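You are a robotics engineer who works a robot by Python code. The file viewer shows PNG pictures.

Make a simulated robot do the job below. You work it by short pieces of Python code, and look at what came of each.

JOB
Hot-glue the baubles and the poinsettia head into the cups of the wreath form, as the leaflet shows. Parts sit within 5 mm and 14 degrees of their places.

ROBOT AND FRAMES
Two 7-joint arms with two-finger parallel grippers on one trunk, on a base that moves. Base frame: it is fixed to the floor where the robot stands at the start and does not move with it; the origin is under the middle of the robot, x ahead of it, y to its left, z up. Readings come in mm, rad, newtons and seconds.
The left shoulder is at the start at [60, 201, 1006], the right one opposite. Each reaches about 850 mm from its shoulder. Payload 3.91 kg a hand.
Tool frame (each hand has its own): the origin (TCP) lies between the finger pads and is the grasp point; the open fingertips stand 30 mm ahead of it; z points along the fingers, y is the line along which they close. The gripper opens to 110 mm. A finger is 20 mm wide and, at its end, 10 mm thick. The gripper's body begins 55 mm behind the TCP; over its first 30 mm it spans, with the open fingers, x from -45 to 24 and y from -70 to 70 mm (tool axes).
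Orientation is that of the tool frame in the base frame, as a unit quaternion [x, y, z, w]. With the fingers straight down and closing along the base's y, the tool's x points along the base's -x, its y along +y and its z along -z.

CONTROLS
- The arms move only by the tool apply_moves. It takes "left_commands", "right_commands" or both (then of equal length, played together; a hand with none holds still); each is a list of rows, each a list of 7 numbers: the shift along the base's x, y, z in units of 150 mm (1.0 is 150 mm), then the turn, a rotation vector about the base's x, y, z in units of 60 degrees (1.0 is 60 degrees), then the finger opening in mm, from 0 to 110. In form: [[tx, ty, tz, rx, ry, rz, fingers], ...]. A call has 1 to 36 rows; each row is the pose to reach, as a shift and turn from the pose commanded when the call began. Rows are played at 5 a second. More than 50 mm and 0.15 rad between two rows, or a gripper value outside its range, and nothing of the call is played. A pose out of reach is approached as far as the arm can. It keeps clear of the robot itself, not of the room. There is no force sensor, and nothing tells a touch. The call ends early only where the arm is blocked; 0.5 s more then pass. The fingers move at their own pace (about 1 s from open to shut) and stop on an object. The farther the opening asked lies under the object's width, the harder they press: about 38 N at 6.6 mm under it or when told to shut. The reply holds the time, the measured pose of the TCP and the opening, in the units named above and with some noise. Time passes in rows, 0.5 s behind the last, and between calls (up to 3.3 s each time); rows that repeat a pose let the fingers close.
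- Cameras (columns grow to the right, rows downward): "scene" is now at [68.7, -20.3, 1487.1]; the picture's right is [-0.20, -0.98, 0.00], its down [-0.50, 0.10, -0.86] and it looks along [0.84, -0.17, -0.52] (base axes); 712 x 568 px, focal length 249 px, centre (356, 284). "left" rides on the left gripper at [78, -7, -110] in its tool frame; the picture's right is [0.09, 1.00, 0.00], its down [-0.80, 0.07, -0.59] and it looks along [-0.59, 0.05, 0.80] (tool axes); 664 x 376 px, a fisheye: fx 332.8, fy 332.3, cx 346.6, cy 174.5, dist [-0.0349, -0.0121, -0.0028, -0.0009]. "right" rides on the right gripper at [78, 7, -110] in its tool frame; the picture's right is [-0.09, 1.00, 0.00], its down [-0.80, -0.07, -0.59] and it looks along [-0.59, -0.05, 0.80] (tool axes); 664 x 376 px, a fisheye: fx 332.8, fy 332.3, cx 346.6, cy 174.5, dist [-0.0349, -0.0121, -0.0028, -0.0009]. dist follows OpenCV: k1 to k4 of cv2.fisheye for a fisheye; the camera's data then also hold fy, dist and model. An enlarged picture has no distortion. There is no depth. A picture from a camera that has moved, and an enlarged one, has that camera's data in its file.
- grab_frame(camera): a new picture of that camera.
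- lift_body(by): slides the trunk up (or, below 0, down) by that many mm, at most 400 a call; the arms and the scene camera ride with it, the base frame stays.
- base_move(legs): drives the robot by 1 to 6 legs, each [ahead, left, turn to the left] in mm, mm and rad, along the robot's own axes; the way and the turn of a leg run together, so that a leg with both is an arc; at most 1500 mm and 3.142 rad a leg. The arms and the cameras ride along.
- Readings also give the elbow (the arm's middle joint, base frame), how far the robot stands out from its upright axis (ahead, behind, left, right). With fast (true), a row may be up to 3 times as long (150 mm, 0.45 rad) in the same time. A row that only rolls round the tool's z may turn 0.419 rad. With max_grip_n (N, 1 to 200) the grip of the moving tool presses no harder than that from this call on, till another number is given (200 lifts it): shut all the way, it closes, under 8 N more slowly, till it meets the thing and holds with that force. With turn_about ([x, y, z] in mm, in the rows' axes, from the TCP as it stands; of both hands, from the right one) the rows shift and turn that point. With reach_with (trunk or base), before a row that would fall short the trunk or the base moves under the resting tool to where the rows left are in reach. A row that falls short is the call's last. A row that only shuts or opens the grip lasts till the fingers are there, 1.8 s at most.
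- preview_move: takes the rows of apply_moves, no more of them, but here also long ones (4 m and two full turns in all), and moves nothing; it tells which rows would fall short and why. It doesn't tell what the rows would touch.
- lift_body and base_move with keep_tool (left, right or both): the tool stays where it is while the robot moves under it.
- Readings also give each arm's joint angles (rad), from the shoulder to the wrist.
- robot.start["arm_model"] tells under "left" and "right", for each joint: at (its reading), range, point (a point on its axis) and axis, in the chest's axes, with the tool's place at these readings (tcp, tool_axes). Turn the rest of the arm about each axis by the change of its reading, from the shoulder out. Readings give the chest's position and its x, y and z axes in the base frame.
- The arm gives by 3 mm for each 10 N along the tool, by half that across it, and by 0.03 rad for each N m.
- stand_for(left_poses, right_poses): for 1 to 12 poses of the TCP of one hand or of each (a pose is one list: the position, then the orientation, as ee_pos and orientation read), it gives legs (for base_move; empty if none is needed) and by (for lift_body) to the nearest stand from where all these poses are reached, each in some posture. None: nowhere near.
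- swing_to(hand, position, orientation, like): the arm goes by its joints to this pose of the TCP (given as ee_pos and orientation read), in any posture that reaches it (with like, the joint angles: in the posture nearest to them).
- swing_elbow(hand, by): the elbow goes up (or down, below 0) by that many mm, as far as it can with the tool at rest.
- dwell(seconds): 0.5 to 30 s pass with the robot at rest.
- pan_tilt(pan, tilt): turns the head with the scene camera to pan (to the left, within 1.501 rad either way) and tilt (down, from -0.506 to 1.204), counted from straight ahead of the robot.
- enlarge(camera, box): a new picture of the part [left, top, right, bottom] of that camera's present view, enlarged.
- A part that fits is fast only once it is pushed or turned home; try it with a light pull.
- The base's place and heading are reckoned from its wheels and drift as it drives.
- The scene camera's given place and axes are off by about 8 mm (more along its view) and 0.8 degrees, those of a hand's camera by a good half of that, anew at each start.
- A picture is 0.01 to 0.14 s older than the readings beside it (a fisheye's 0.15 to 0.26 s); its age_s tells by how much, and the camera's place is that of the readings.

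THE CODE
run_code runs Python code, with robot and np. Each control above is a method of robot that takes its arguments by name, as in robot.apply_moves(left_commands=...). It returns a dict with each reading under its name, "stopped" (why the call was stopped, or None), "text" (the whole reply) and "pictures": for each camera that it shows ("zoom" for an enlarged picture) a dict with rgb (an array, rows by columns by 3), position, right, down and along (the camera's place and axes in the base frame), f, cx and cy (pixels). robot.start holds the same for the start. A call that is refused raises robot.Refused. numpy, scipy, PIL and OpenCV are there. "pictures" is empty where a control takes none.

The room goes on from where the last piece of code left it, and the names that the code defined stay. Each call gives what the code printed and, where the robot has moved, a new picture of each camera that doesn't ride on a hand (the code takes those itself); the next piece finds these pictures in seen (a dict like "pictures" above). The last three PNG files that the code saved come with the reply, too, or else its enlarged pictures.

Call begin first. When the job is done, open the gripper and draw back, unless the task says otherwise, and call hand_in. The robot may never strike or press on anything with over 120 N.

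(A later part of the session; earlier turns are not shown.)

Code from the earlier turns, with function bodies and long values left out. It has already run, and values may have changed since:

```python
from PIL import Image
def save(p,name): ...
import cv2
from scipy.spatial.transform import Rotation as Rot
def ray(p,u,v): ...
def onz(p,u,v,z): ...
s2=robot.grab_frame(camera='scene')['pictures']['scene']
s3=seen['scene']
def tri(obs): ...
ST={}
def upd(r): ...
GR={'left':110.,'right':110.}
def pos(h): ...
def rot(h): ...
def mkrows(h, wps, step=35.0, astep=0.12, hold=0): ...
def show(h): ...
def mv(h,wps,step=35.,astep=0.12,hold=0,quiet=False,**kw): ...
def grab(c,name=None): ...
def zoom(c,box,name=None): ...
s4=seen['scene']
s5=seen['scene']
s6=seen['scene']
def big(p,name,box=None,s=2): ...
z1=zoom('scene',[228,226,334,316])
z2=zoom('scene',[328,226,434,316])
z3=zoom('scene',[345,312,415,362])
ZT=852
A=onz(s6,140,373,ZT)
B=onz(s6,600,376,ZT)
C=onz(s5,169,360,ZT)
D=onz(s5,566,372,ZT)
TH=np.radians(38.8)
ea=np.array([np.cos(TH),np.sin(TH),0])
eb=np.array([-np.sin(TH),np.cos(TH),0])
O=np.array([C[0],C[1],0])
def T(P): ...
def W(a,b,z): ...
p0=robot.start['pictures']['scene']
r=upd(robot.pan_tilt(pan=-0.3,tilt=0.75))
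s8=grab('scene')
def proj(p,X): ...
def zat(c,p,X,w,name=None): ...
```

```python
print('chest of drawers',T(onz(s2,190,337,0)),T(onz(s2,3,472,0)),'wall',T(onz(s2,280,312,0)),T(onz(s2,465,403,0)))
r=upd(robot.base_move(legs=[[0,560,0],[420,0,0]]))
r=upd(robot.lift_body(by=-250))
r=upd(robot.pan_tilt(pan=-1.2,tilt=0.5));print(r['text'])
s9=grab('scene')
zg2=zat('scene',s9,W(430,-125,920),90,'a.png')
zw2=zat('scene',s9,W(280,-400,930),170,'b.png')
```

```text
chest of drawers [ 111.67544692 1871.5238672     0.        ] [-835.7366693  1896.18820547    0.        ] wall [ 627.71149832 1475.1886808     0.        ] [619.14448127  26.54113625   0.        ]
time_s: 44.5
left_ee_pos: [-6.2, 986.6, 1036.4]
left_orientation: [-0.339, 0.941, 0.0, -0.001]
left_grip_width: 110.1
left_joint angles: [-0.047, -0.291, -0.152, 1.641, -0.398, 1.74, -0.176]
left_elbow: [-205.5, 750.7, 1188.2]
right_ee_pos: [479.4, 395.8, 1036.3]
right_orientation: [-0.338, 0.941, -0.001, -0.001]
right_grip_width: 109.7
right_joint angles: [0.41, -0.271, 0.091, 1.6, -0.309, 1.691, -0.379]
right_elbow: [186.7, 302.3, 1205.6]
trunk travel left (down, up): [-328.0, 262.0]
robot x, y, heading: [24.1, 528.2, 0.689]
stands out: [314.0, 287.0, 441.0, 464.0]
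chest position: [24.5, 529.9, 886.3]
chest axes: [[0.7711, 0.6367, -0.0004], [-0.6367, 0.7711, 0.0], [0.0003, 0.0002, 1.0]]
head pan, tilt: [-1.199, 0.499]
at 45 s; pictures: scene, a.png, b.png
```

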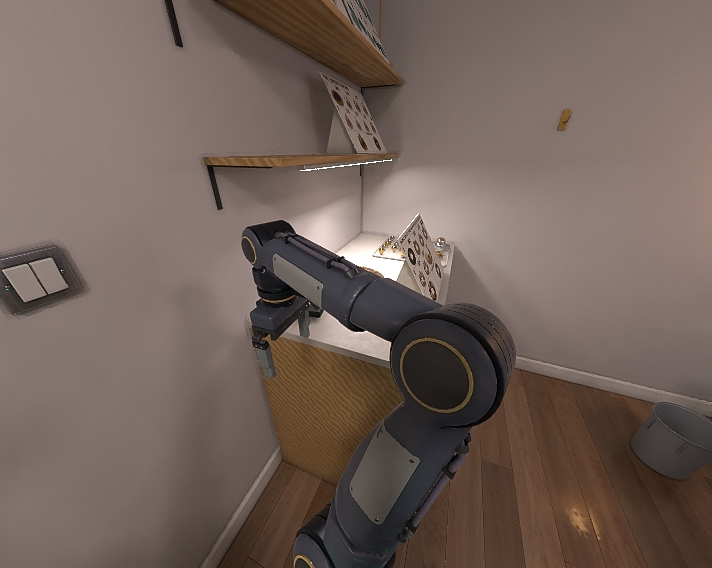

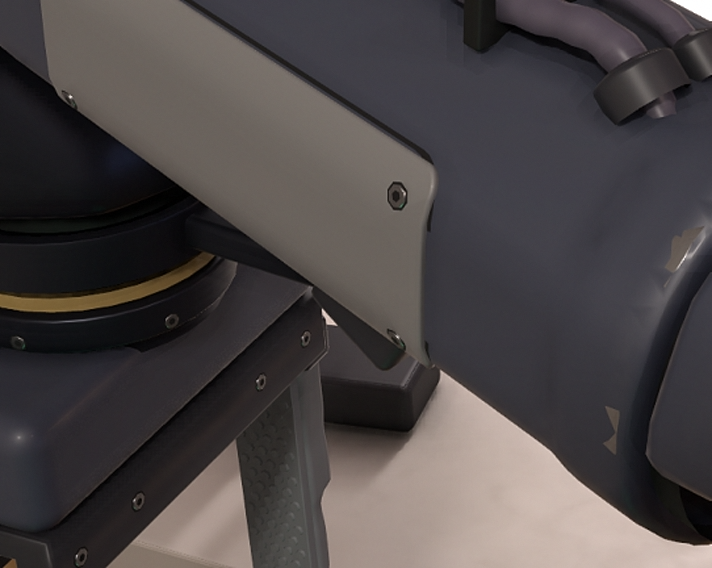

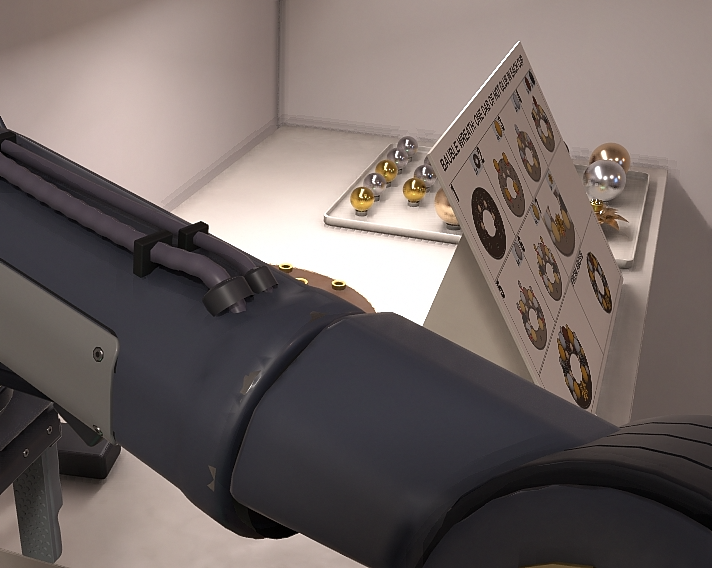

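```python
r=upd(robot.base_move(legs=[[0,0,-1.57],[170,0,0]]))
r=upd(robot.pan_tilt(pan=0.35,tilt=0.5));print(r['text'])
s9=grab('scene')
zg2=zat('scene',s9,W(430,-125,920),100,'a.png')
zw2=zat('scene',s9,W(280,-400,930),190,'b.png')
```

```text
time_s: 52.0
left_ee_pos: [586.7, 429.1, 1035.8]
left_orientation: [0.429, 0.903, 0.0, 0.0]
left_grip_width: 110.1
left_joint angles: [-0.047, -0.293, -0.152, 1.641, -0.398, 1.742, -0.178]
left_elbow: [352.2, 625.5, 1189.1]
right_ee_pos: [-5.7, -55.4, 1037.2]
right_orientation: [0.428, 0.904, 0.001, -0.001]
right_grip_width: 109.7
right_joint angles: [0.41, -0.272, 0.089, 1.599, -0.309, 1.693, -0.379]
right_elbow: [-99.4, 239.2, 1203.5]
trunk travel left (down, up): [-330.0, 260.0]
robot x, y, heading: [131.3, 401.3, -0.885]
stands out: [314.0, 287.0, 441.0, 464.0]
chest position: [132.2, 398.8, 886.4]
chest axes: [[0.6337, -0.7736, -0.0004], [0.7736, 0.6337, 0.0], [0.0003, -0.0003, 1.0]]
head pan, tilt: [0.351, 0.499]
at 52 s; pictures: scene, a.png, b.png
```

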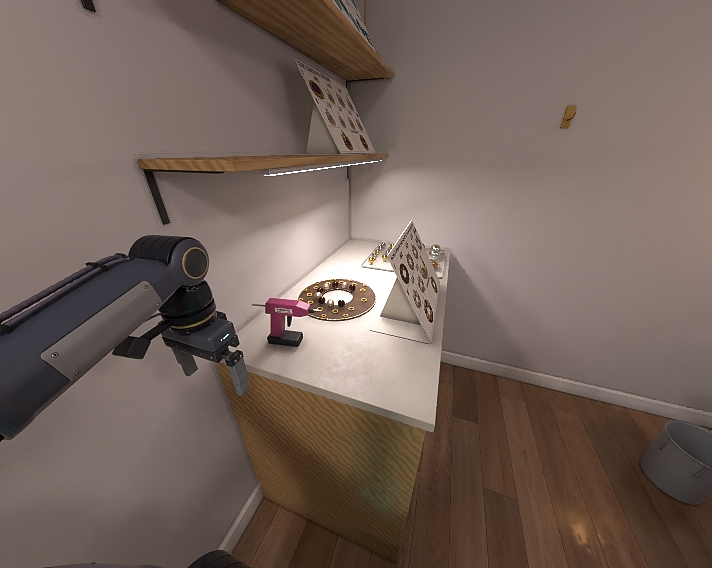

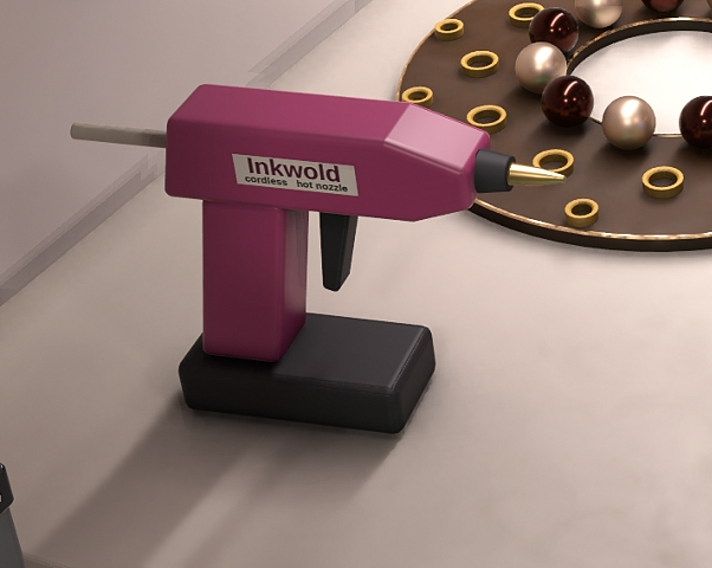

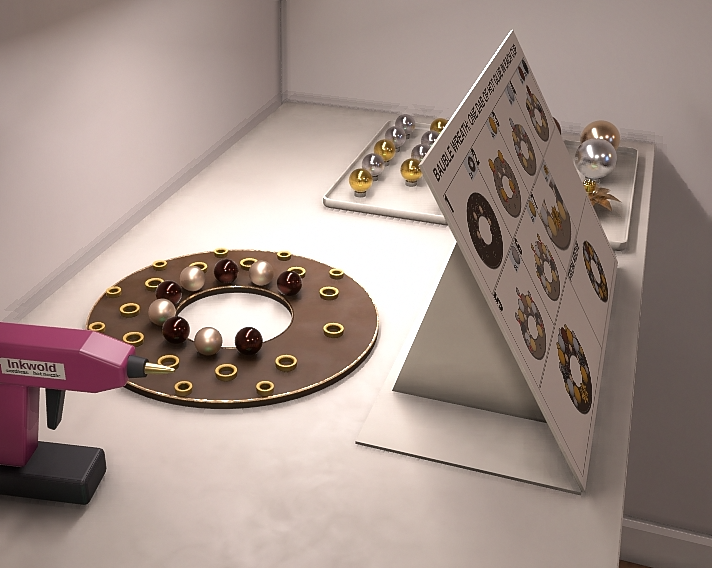

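```python
r=upd(robot.lift_body(by=220))
r=upd(robot.pan_tilt(pan=0.35,tilt=0.7))
s10=grab('scene')
zg3=zat('scene',s10,W(430,-125,920),80,'a.png')
zw3=zat('scene',s10,W(400,-400,860),85,'b.png')
zl3=zat('scene',s10,W(130,-400,980),180,'c.png')
```

```text
at 56 s; pictures: scene, a.png, b.png, c.png
```

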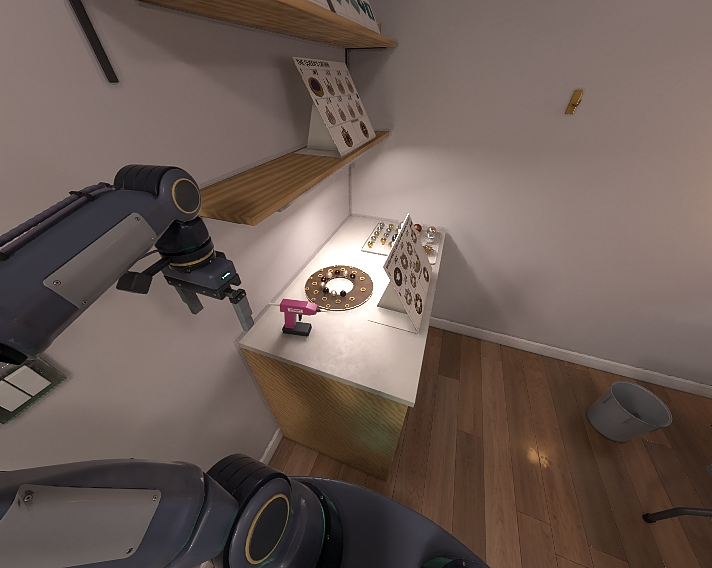

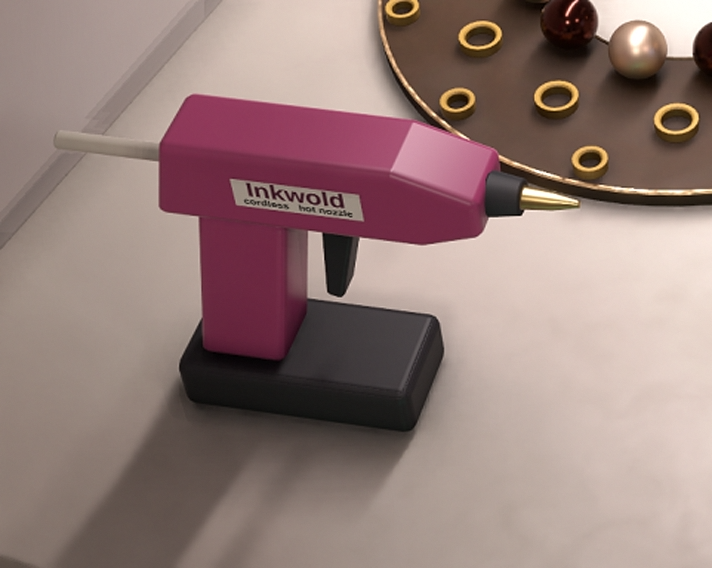

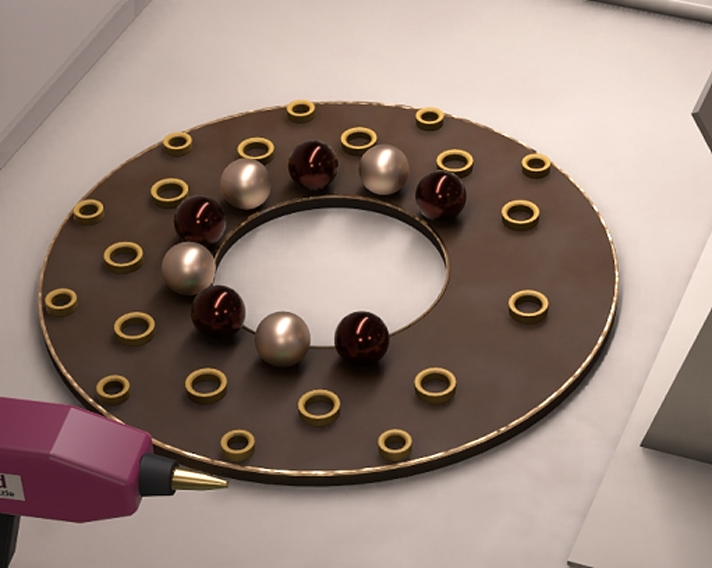

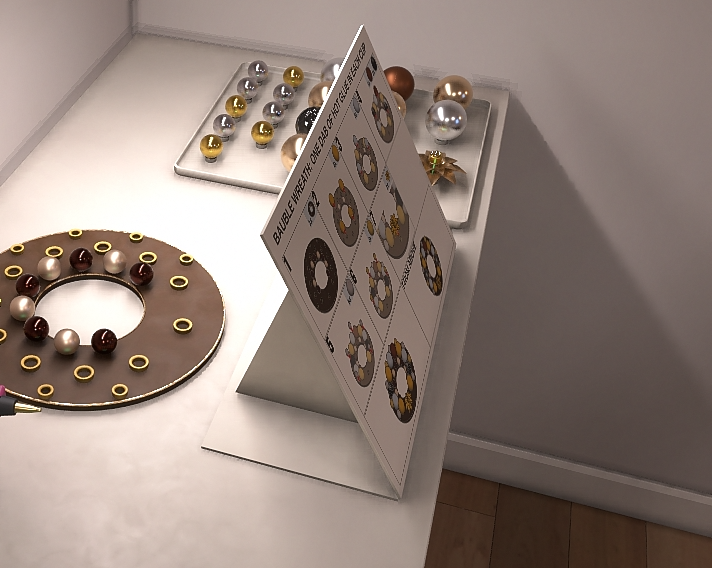

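```python
def tt(name,*o):
    X,e=tri(o); print(name,T(X).round(1),e); return X
tip=tt('tip',(zg2,567,178),(zg3,580,204))
tt('stick end',(zg2,72,131),(zg3,55,140))
tt('trig bottom',(zg2,332,290),(zg3,336,296))
tt('handle bot rear near',(zg2,204,354),(zg3,204,350))
tt('handle bot front near',(zg2,279,361),(zg3,283,359))
tt('body rear bottom near',(zg2,166,196),(zg3,161,211))
tt('body rear top near',(zg2,168,120),(zg3,161,141))
tt('body rear top far',(zg2,200,85),(zg3,190,95))
tt('body front bottom near',(zg2,414,220),(zg3,421,245))
tt('batt front near bottom',(zg2,401,433),(zg3,412,431))
tt('batt front near top',(zg2,399,395),(zg3,410,398))
tt('batt front far top',(zg2,430,326),(zg3,438,316))
tt('batt rear near top',(zg2,180,371),(zg3,181,368))
tt('easel foot',(zw2,356,441),(zl3,201,447))
tt('easel front',(zw2,583,491),(zl3,400,499))
tt('easel top near',(zw2,420,163),(zl3,261,235))
tt('easel top far',(zw2,513,30),(zl3,362,25))
tt('gusset',(zw2,393,391),(zl3,236,392))
tt('cupP',(zw2,333,327),(zw3,528,303))
tt('cup',(zw2,264,386),(zw3,394,441))
tt('cup',(zw2,283,253),(zw3,429,116))
tt('cup',(zw2,97,326),(zw3,61,299))
```

```text
tip [ 335.7 -138.7  986.6] [0.4, 0.4]
stick end [ 536.6 -101.4  984.2] [0.6, 0.6]
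trig bottom [ 432.3 -113.2  925.2] [0.5, 0.5]
handle bot rear near [488.  -95.9 889.3] [0.6, 0.6]
handle bot front near [ 455.7 -102.2  890.3] [0.5, 0.5]
body rear bottom near [490.  -95.8 968.2] [0.4, 0.4]
body rear top near [ 486.3 -101.4 1001. ] [0.3, 0.3]
body rear top far [ 488.7 -124.4 1002.9] [0.2, 0.2]
body front bottom near [ 388.5 -112.5  971.3] [0.7, 0.7]
batt front near bottom [ 401.7 -103.5  867.9] [0.6, 0.6]
batt front near top [ 400.6 -104.5  887.6] [0.5, 0.5]
batt front far top [ 409.  -142.9  890.8] [0.2, 0.2]
batt rear near top [494.  -87.3 885.4] [0.5, 0.5]
easel foot [ 230.  -244.6  871.8] [0.2, 0.2]
easel front [  44.8 -248.4  872.2] [0.9, 0.9]
easel top near [ 191.5 -249.8 1124.8] [0.2, 0.2]
easel top far [ 196.6 -670.2 1117.3] [0.4, 0.4]
gusset [ 222.2 -332.   865.5] [0.0, 0.0]
cupP [ 301.6 -394.6  880. ] [0.3, 0.3]
cup [ 328.9 -283.   877.1] [0.2, 0.2]
cup [ 408.1 -528.7  877.2] [0.5, 0.5]
cup [ 524.6 -317.9  876.9] [0.4, 0.4]
at 56 s; pictures: none, as the robot has not moved
```

```python
r=upd(robot.base_move(legs=[[-170,0,0]]))
r=upd(robot.lift_body(by=-200)); show('left')
def Rax(z=None,x=None,y=None):
    n=lambda v:np.array(v,float)/np.linalg.norm(v)
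    z=n(z)
    if x is not None: x=n(np.array(x)-z*(np.array(x)@z)); y=np.cross(z,x)
    else: y=n(np.array(y)-z*(np.array(y)@z)); x=np.cross(y,z)
    return Rot.from_matrix(np.array([x,y,z]).T)
def V(a,b,z=0): return a*ea+b*eb+np.array([0,0,z])
UP=np.array([0,0,1.])
gz=V(0.183,-0.983)
Rg=Rax(z=gz,x=UP)
print(T(pos('left')))
def prev(h,wps,**kw):
    rows,g=mkrows(h,wps,step=1e3,astep=1.0)
    r=robot.preview_move(**{h+'_commands':rows}); print(r['text']); return r
P1=W(400,110,1040)
r=prev('left',[(P1,Rax(z=gz,x=-UP)),(P1,Rax(z=gz,y=-UP)),(P1,Rg),(W(436,12,945),Rg),(W(460,-115,945),Rg)])
```

```text
left t 61.1 pos [ 479.2  558.8 1056.2] q [ 0.428  0.904  0.    -0.001] grip 110.1 elbow [245.9, 755.8, 1211.4] j [-0.045, -0.291, -0.15, 1.641, -0.398, 1.742, -0.178]
[ 391.26956937  317.46496938 1056.2       ]
every row is in reach
at 61 s; pictures: scene
```

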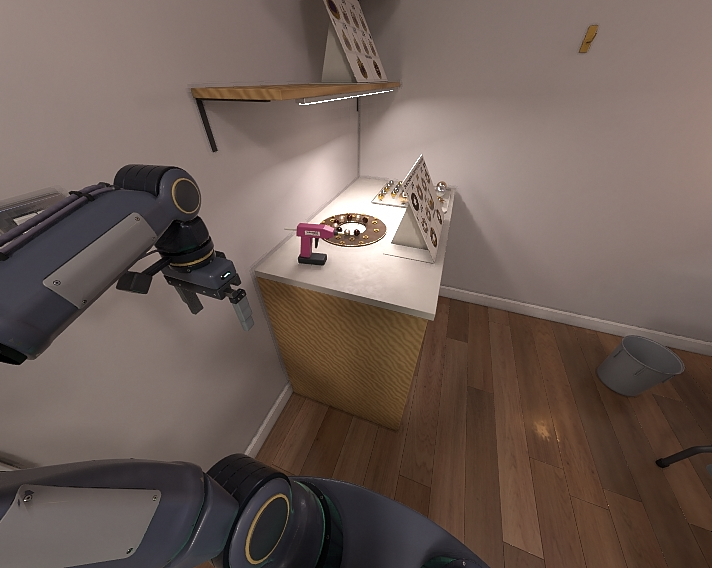

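```python
def sh(h):
    print(h,'t',ST['time_s'],'T',T(pos(h)).round(1),'grip',ST[h+'_grip_width'],'elbowT',T(ST[h+'_elbow']).round(),'j',ST[h+'_joint angles'])
_show=show; show=sh
P1=W(380,100,1040)
r=mv('left',[(P1,Rax(z=gz,x=-UP))])
r=mv('left',[(P1,Rax(z=gz,y=-UP))])
print([l for l in r['text'].split('\n') if 'allow' in l])
```

```text
left t 64.5 T [ 379.1   98.6 1039. ] grip 110.1 elbowT [ 318.  550. 1228.] j [0.653, -0.096, 0.339, 2.239, -0.241, -0.654, -0.112]
left t 68.2 T [ 381.   100.4 1041.7] grip 110.1 elbowT [ 320.  551. 1229.] j [0.478, -0.099, 0.171, 2.241, -0.222, -0.651, 1.429]
["left joints allow a turn about the tool's z of: [5.934, -1.571]"]
at 68 s; pictures: scene
```

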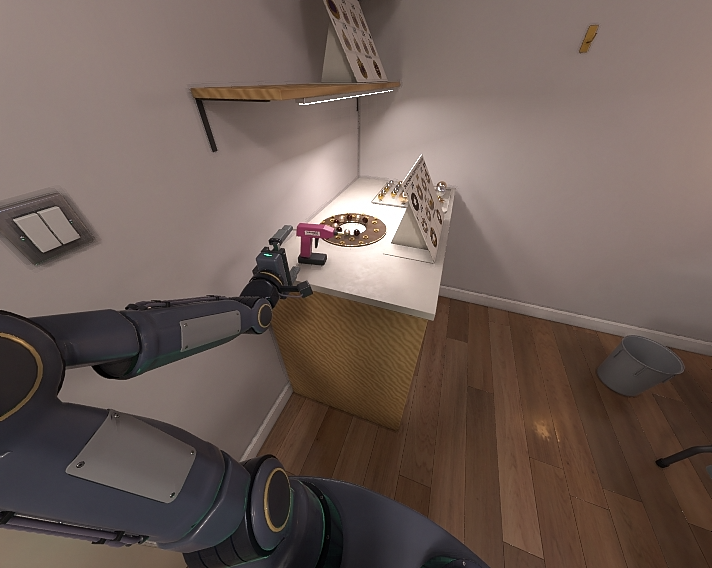

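```python
r=mv('left',[(P1,Rg),(W(425,60,960),Rg)])
print([l for l in r['text'].split('\n') if 'allow' in l]); print((rot('left')*Rg.inv()).as_rotvec())
l1=grab('left');lz1=zat('left',l1,W(440,-115,930),330,'a.png')
r=mv('left',[(W(436,12,945),Rg)],step=25)
print((rot('left')*Rg.inv()).as_rotvec())
l2=grab('left','b.png');lz2=zat('left',l2,W(440,-115,930),380,'c.png')
```

```text
left t 74.0 T [426.9  59.9 958.9] grip 110.1 elbowT [ 521.  526. 1062.] j [-1.555, -0.747, -1.669, 2.143, -0.045, -0.723, 2.089]
["left joints allow a turn about the tool's z of: [5.934, -1.92]"]
[-0.00181739 -0.00083486  0.00343033]
left t 75.1 T [435.   12.5 944.9] grip 110.1 elbowT [ 529.  480. 1032.] j [-1.737, -0.833, -1.791, 1.988, -0.061, -0.705, 2.037]
[-0.00181739 -0.00083486  0.00343033]
at 75 s; pictures: scene, a.png, b.png, c.png
```

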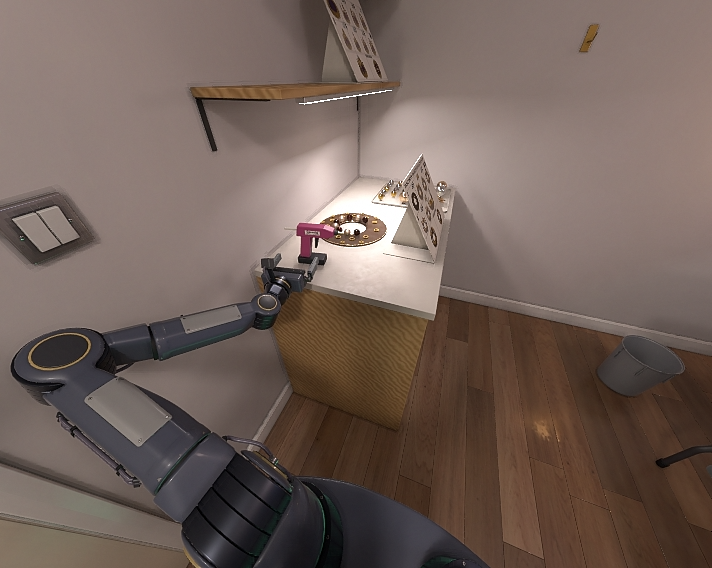

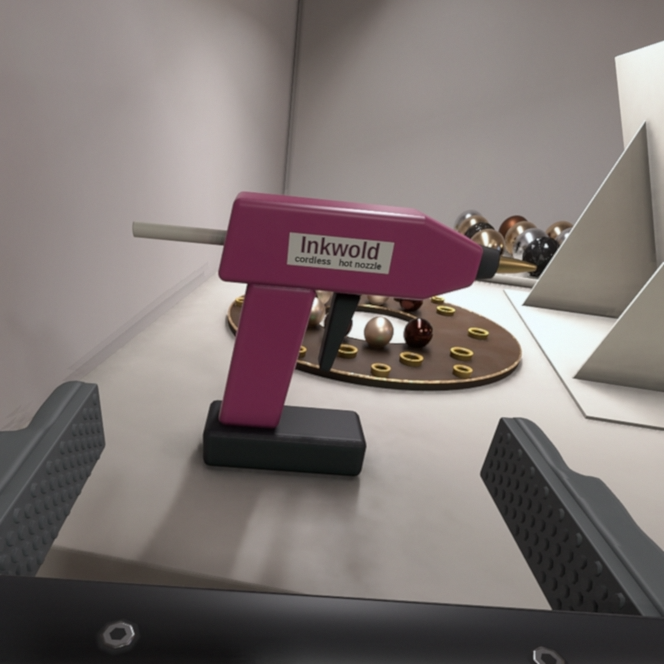

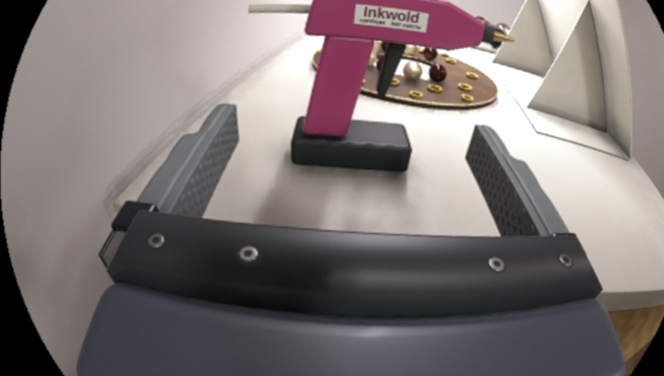

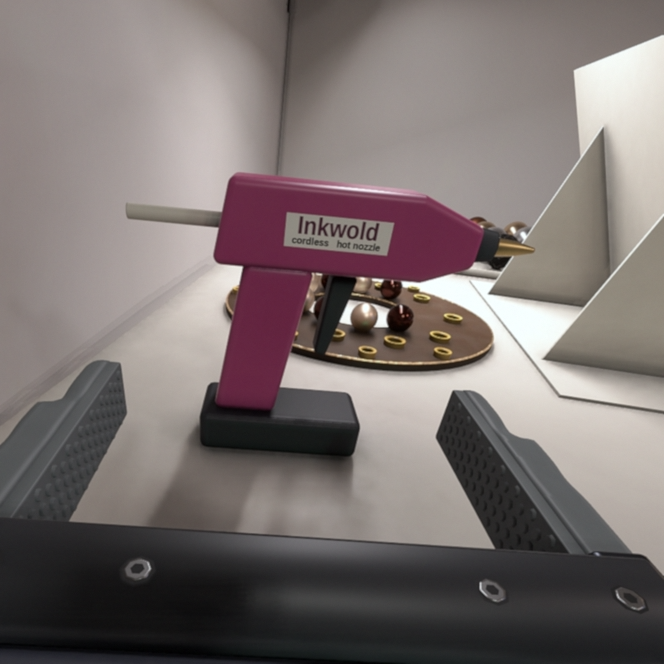

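```python
r=upd(robot.base_move(legs=[[40,-110,0]],keep_tool='left'));sh('left')
GV=[]
for i,(a,b,z) in enumerate([(375,-10,945),(470,0,945),(430,0,1010)]):
    r=mv('left',[(W(a,b,z),Rg)],step=25,hold=2)
    l=grab('left');lz=zat('left',l,W(440,-115,930),330,'abc'[i]+'.png');GV.append(lz)
```

```text
left t 77.9 T [436.6  13.6 944.8] grip 110.1 elbowT [436. 524. 998.] j [-1.431, -0.946, -1.621, 1.848, -0.255, -0.347, 2.094]
left t 80.0 T [375.3 -10.4 945.4] grip 110.1 elbowT [ 432.  480. 1023.] j [-1.583, -0.862, -1.712, 1.936, -0.145, -0.539, 2.072]
left t 81.6 T [471.1   1.  946. ] grip 110.1 elbowT [441. 511. 981.] j [-1.47, -0.997, -1.614, 1.712, -0.251, -0.237, 2.047]
left t 83.0 T [ 427.6   -1.5 1008.8] grip 110.1 elbowT [ 409.  507. 1060.] j [-1.461, -0.745, -1.597, 1.789, -0.082, -0.302, 2.131]
at 83 s; pictures: scene, a.png, b.png, c.png
```

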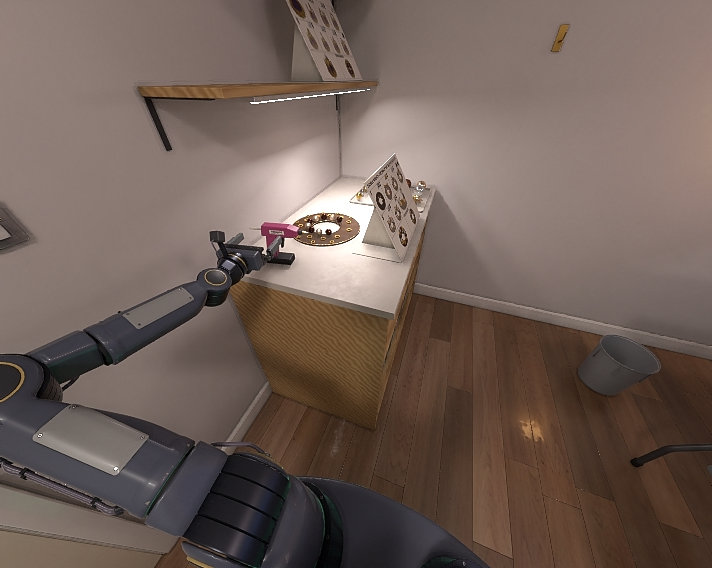

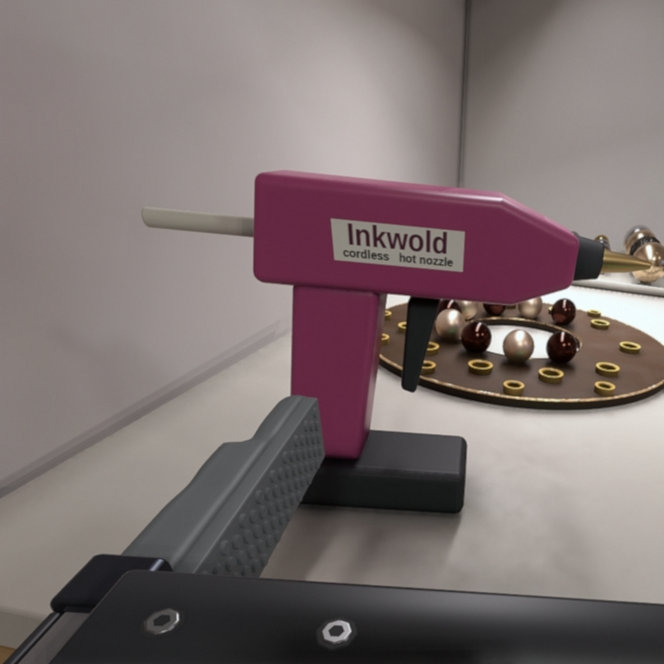

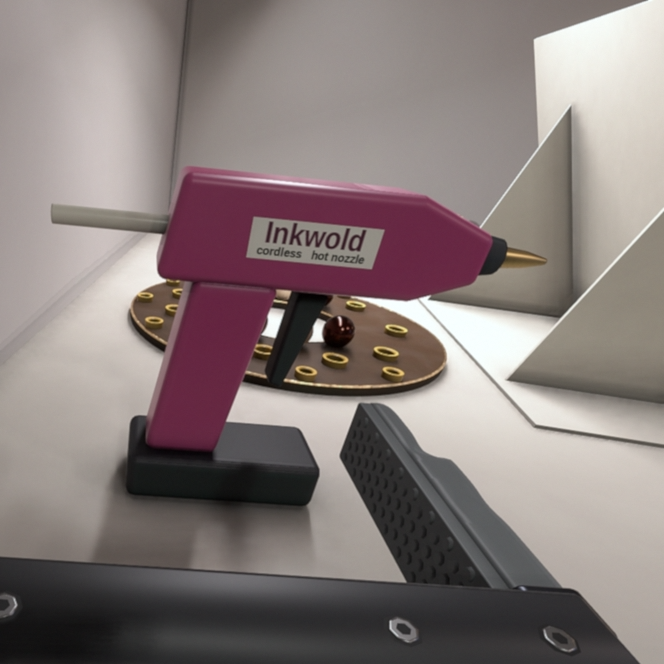

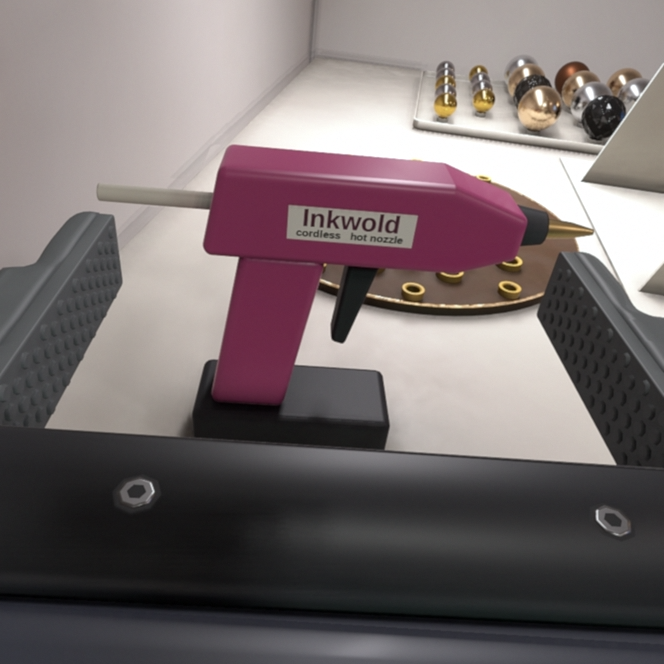

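```python
a,b,c=GV
lab=[tt('lab TL',(a,330,218),(b,253,216),(c,288,205)),tt('lab TR',(a,465,231),(b,385,230),(c,418,215)),tt('lab BR',(a,463,272),(b,373,270),(c,412,248)),tt('lab BL',(a,335,260),(b,246,258),(c,286,239))]
tip=tt('tip',(a,651,266),(b,546,261),(c,593,232))
stk=tt('stick',(a,144,217),(b,53,214),(c,98,192))
tt('trig bot',(a,409,390),(b,275,387),(c,338,342))
tt('batt front bottom',(a,461,513),(b,309,504))
tt('easel foot',(b,535,427),(lz2,561,398))
tt('cupP',(a,629,346),(b,396,329))
gu=(tip-stk);print(T(tip)-T(stk));gu[2]=0;gu/=np.linalg.norm(gu); gw=np.cross(UP,gu); print('gu',gu@ea,gu@eb, 'label dir',T(lab[1])-T(lab[0]))
def projN(p,X):
    d=X-p['position']; x,y,z=d@p['right'],d@p['down'],d@p['along']
    if p.get('dist') is not None:
        r_=np.hypot(x,y); th=np.arctan2(r_,z); k=p['dist']; td=th*(1+k[0]*th**2+k[1]*th**4+k[2]*th**6+k[3]*th**8)
        s=td/np.maximum(r_,1e-9); return p['cx']+p['f']*x*s,p['cy']+p['fy']*y*s
    return p['cx']+p['f']*x/z,p['cy']+p['f']*y/z
def rect(p,o,ex,ey,xr,yr,s,grid=10,name=None):
    xs=np.arange(xr[0],xr[1],1/s);ys=np.arange(yr[1],yr[0],-1/s)
    X=o+xs[None,:,None]*ex+ys[:,None,None]*ey
    u,v=projN(p,X); im=cv2.remap(p['rgb'],u.astype(np.float32),v.astype(np.float32),cv2.INTER_CUBIC)
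    if grid:
        ov=im.copy()
        for x in range(int(np.ceil(xr[0]/grid))*grid,int(xr[1]),grid):
            c_=int(round((x-xr[0])*s));cv2.line(ov,(c_,0),(c_,im.shape[0]),(0,255,255),1);cv2.putText(im,str(x),(c_+1,10),0,0.33,(0,255,0),1)
        for y in range(int(np.ceil(yr[0]/grid))*grid,int(yr[1]),grid):
            c_=int(round((yr[1]-y)*s));cv2.line(ov,(0,c_),(im.shape[1],c_),(0,255,255),1);cv2.putText(im,str(y),(0,c_-1),0,0.33,(0,255,0),1)
        im=cv2.addWeighted(im,0.75,ov,0.25,0)
    if name: Image.fromarray(im).save(name)
    return im
o=tip.copy();o[2]=0
print('label offset',[(x-tip)@gw for x in lab])
_=rect(lz2,o,gu,UP,(-215,10),(850,1010),4.5,name='a.png')
_=rect(c,o,gu,UP,(-215,10),(850,1010),4.5,name='b.png')
```

```text
lab TL [ 459.5 -103.2  997. ] [0.8, 0.9, 1.0]
lab TR [ 408.9 -113.2  997. ] [0.7, 0.6, 0.8]
lab BR [ 408.6 -112.7  982.5] [0.6, 0.6, 0.7]
lab BL [ 459.4 -103.6  982.2] [0.9, 0.8, 1.1]
tip [ 332.5 -144.6  988.9] [0.7, 1.0, 0.8]
stick [ 539.1 -102.5  989.1] [0.6, 0.6, 0.8]
trig bot [ 434.1 -119.6  924.1] [0.9, 0.1, 0.9]
batt front bottom [ 401.8 -111.   863.4] [0.8, 0.8]
easel foot [ 215.6 -274.5  858.3] [0.4, 0.4]
cupP [ 298.3 -418.6  874.6] [0.5, 0.5]
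[-2.06547575e+02 -4.20568587e+01 -1.42750892e-01]
gu -0.9798929202750913 -0.19952409577480532 label dir [-5.06262559e+01 -1.00470615e+01  8.43028090e-04]
label offset [np.float64(-15.22772286778649), np.float64(-15.48383639245357), np.float64(-16.039032922662788), np.float64(-14.863047225580644)]
at 83 s; pictures: a.png, b.png
```

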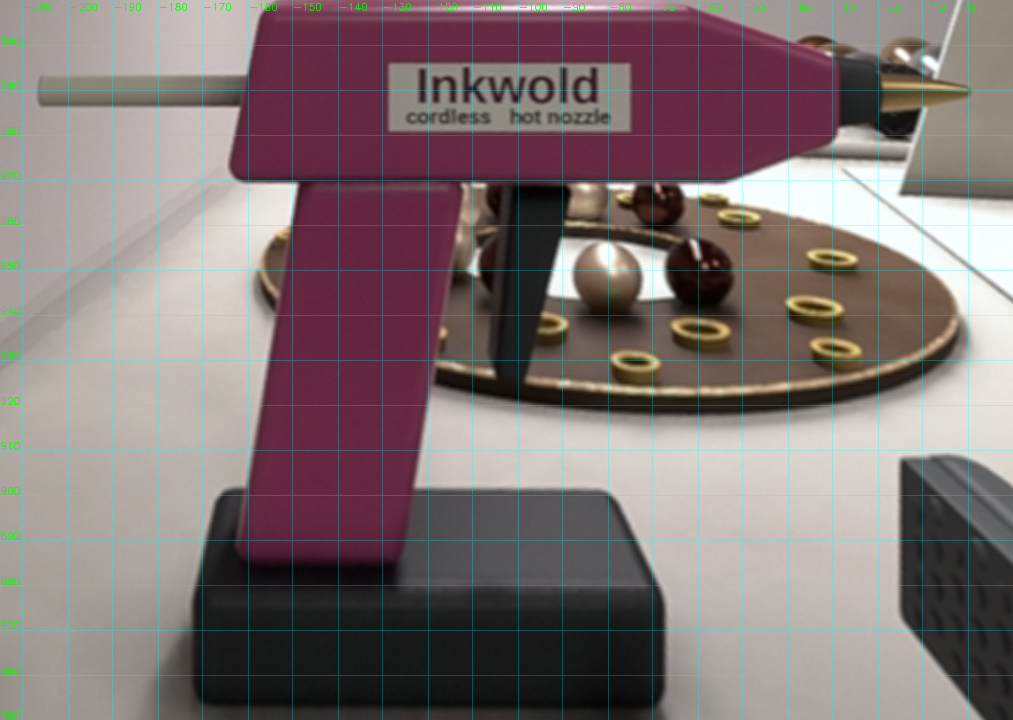

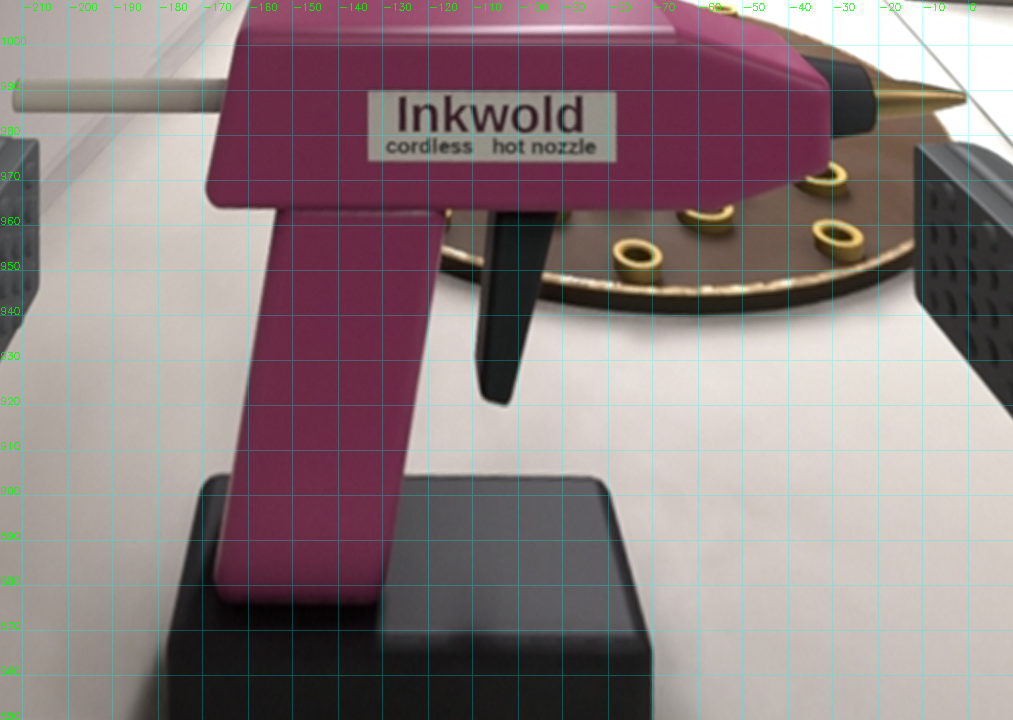

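```python
k=np.radians(10)
gy=gu*np.cos(k)-UP*np.sin(k)
Rg=Rax(z=gw,y=gy)
G0=o+gu*(-124.5)+UP*946
print(T(G0), Rg.as_matrix().round(2))
r=mv('left',[(G0-gw*110,Rg,84)],step=20,hold=3)
l=grab('left');a1=zat('left',l,G0,300,'a.png')
r=mv('left',[(G0-gw*52,Rg,84)],step=15,hold=2)
l=grab('left');a2=zat('left',l,G0,300,'b.png')
_=rect(a2,o,gu,UP,(-200,-40),(880,1000),4.5,name='c.png')
```

```text
[ 454.50653379 -119.7223133   946.        ] [[-0.11 -0.63  0.77]
 [-0.13 -0.76 -0.64]
 [ 0.98 -0.17  0.  ]]
left t 84.5 T [434.  -11.6 945.5] grip 84.1 elbowT [ 432.  490. 1015.] j [-1.538, -0.902, -1.712, 1.792, -0.283, -0.389, 1.998]
left t 86.0 T [442.5 -69.2 947. ] grip 84.1 elbowT [ 433.  437. 1005.] j [-1.74, -0.925, -1.819, 1.595, -0.257, -0.351, 1.979]
at 86 s; pictures: scene, a.png, b.png, c.png
```

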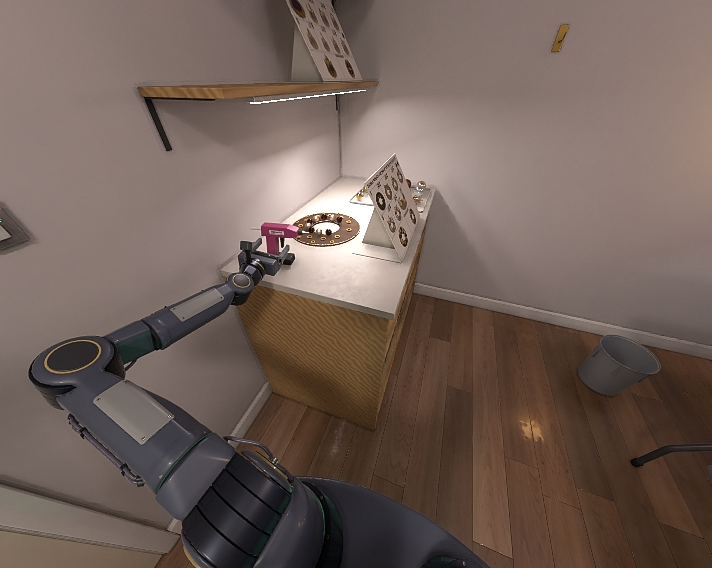

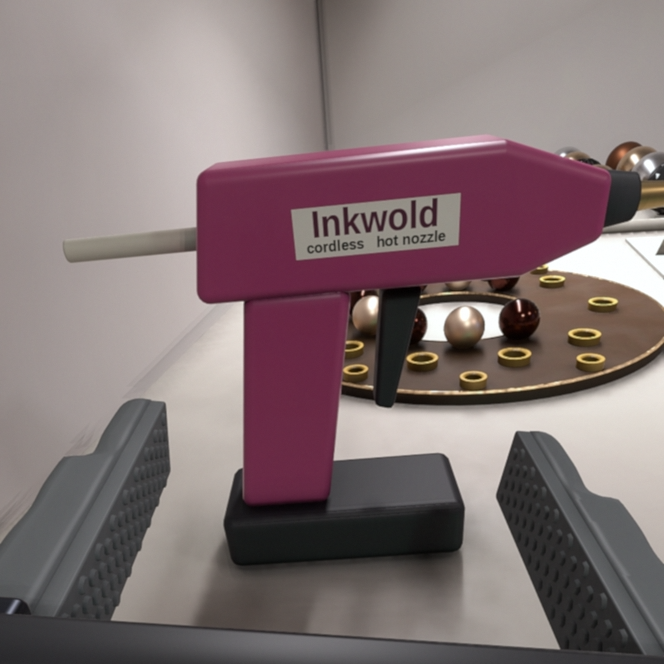

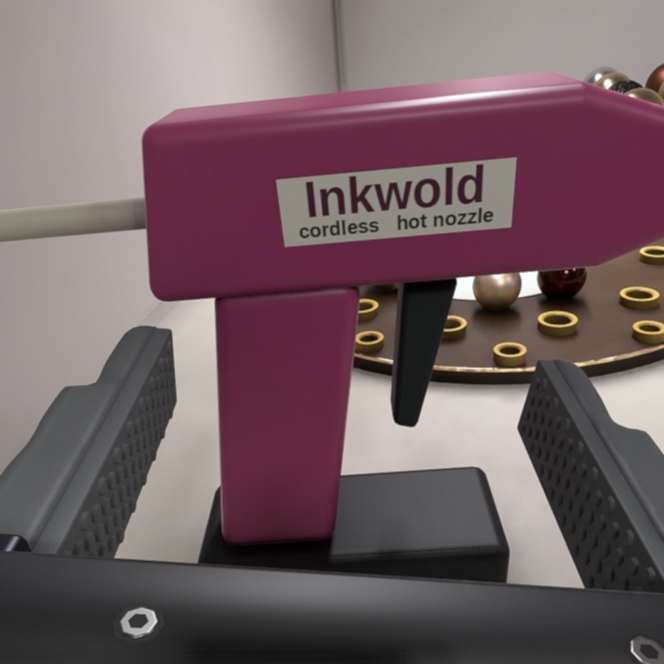

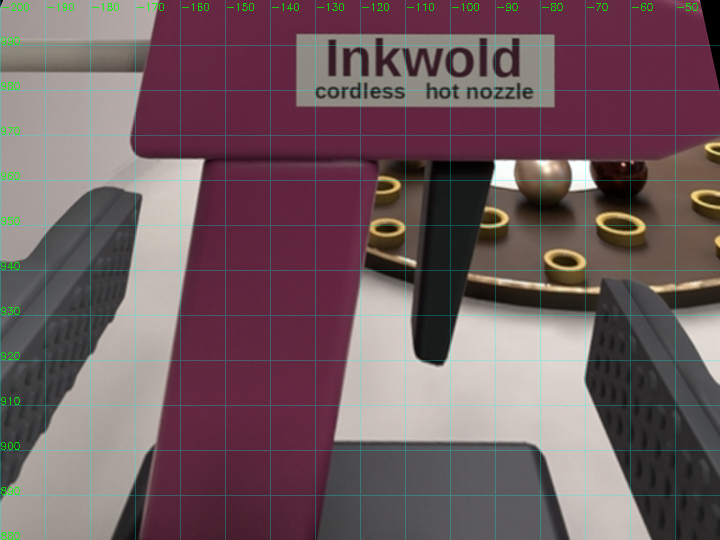

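```python
def tool(h,v): return pos(h)+rot(h).apply(v)
for v in [(10,-42,30),(10,42,30),(-10,-42,30),(-10,42,30)]: print(v,proj(a2,tool('left',v)).round())
G0=o+gu*(-126)+UP*946
r=mv('left',[(G0,Rg,84)],step=12,hold=2)
l=grab('left','b.png');a3=zat('left',l,G0,300,'a.png')
```

```text
(10, -42, 30) [169. 336.]
(10, 42, 30) [511. 363.]
(-10, -42, 30) [175. 407.]
(-10, 42, 30) [492. 430.]
left t 88.2 T [ 457.  -118.4  945.8] grip 84.1 elbowT [430. 394. 999.] j [-1.902, -0.969, -1.899, 1.382, -0.251, -0.271, 1.974]
at 88 s; pictures: scene, b.png, a.png
```

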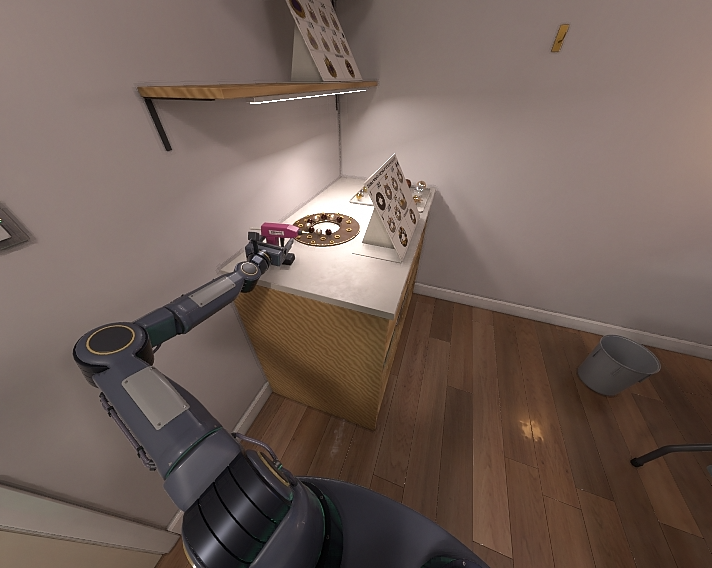

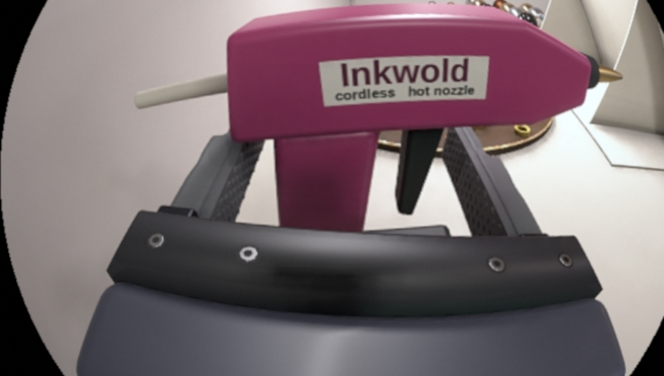

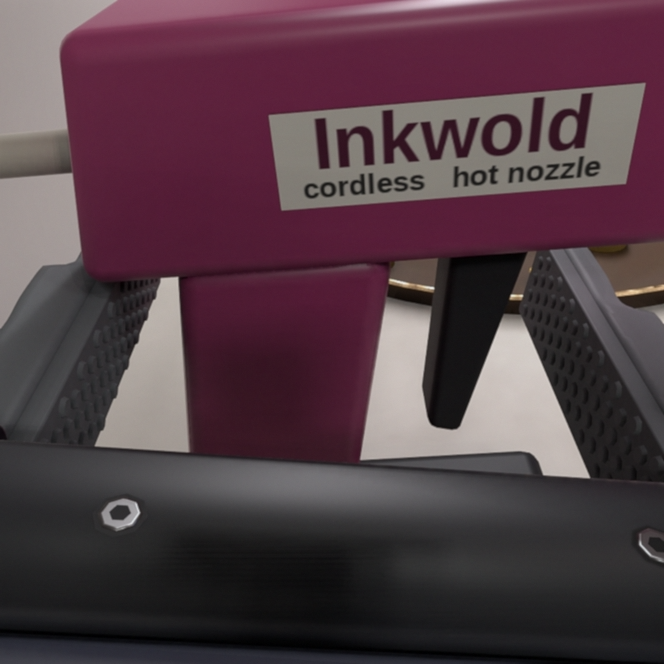

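```python
G0=o+gu*(-128)+UP*946
r=mv('left',[(G0,Rg,66)],step=12,hold=4)
l=grab('left');a3=zat('left',l,G0,260,'a.png')
s=grab('scene');_=zat('scene',s,G0,70,'b.png')
```

```text
left t 89.3 T [ 458.7 -118.9  945.6] grip 66.1 elbowT [427. 390. 995.] j [-1.906, -0.974, -1.899, 1.381, -0.253, -0.283, 1.97]
at 89 s; pictures: scene, a.png, b.png
```

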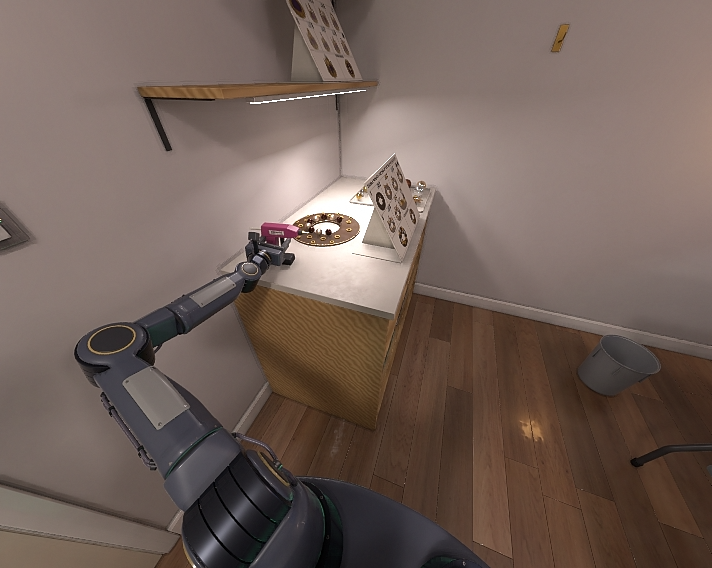

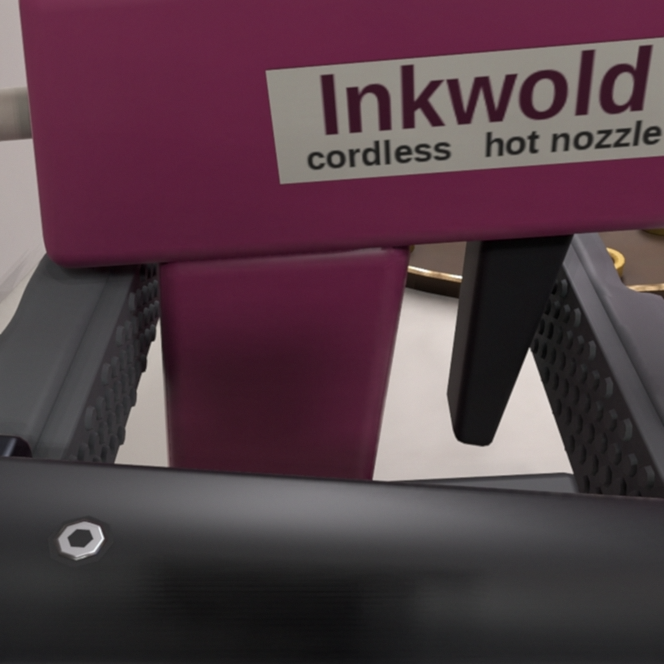

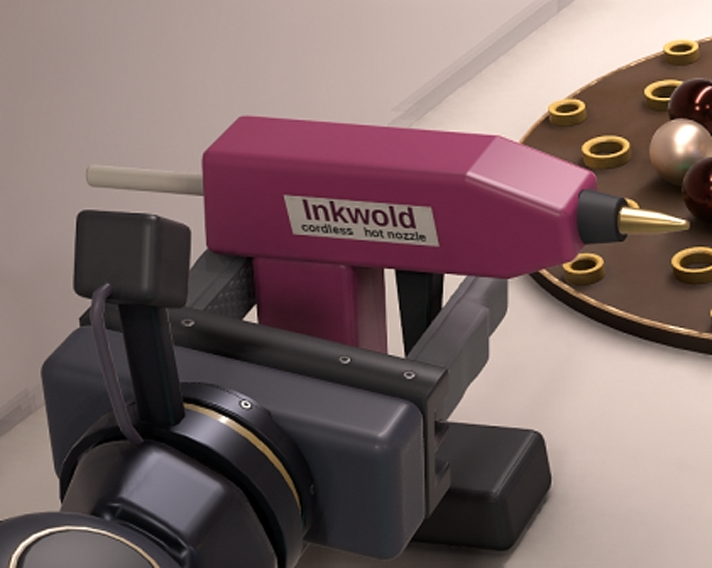

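```python
def grip(h,w,n=2,**kw):
    r=upd(robot.apply_moves(**{h+'_commands':[[0,0,0,0,0,0,float(w)]]*n},**kw)); GR[h]=w
    return ST[h+'_grip_width']
def tile(ims,name,cols=3,w=None):
    ims=[i['rgb'] if isinstance(i,dict) else i for i in ims]
    if w: ims=[cv2.resize(i,(w,int(i.shape[0]*w/i.shape[1])),interpolation=cv2.INTER_AREA) for i in ims]
    H=max(i.shape[0] for i in ims);Wd=max(i.shape[1] for i in ims);rows=(len(ims)+cols-1)//cols
    out=np.zeros((rows*H,min(cols,len(ims))*Wd,3),np.uint8)
    for n,i in enumerate(ims): out[(n//cols)*H:(n//cols)*H+i.shape[0],(n%cols)*Wd:(n%cols)*Wd+i.shape[1]]=i
    Image.fromarray(out).save(name)
TB=[250,90,500,231]
ims=[zoom('left',TB)]
for w in (62,58.5,55):
    print(w,grip('left',w,3),T(pos('left')).round(1)); ims.append(zoom('left',TB))
tile(ims,'a.png',2)
```

```text
62 61.9 [ 459.6 -118.9  946.9]
58.5 59.3 [ 460.6 -118.3  945.2]
55 57.0 [ 460.4 -118.1  945.4]
at 92 s; pictures: scene, a.png
```

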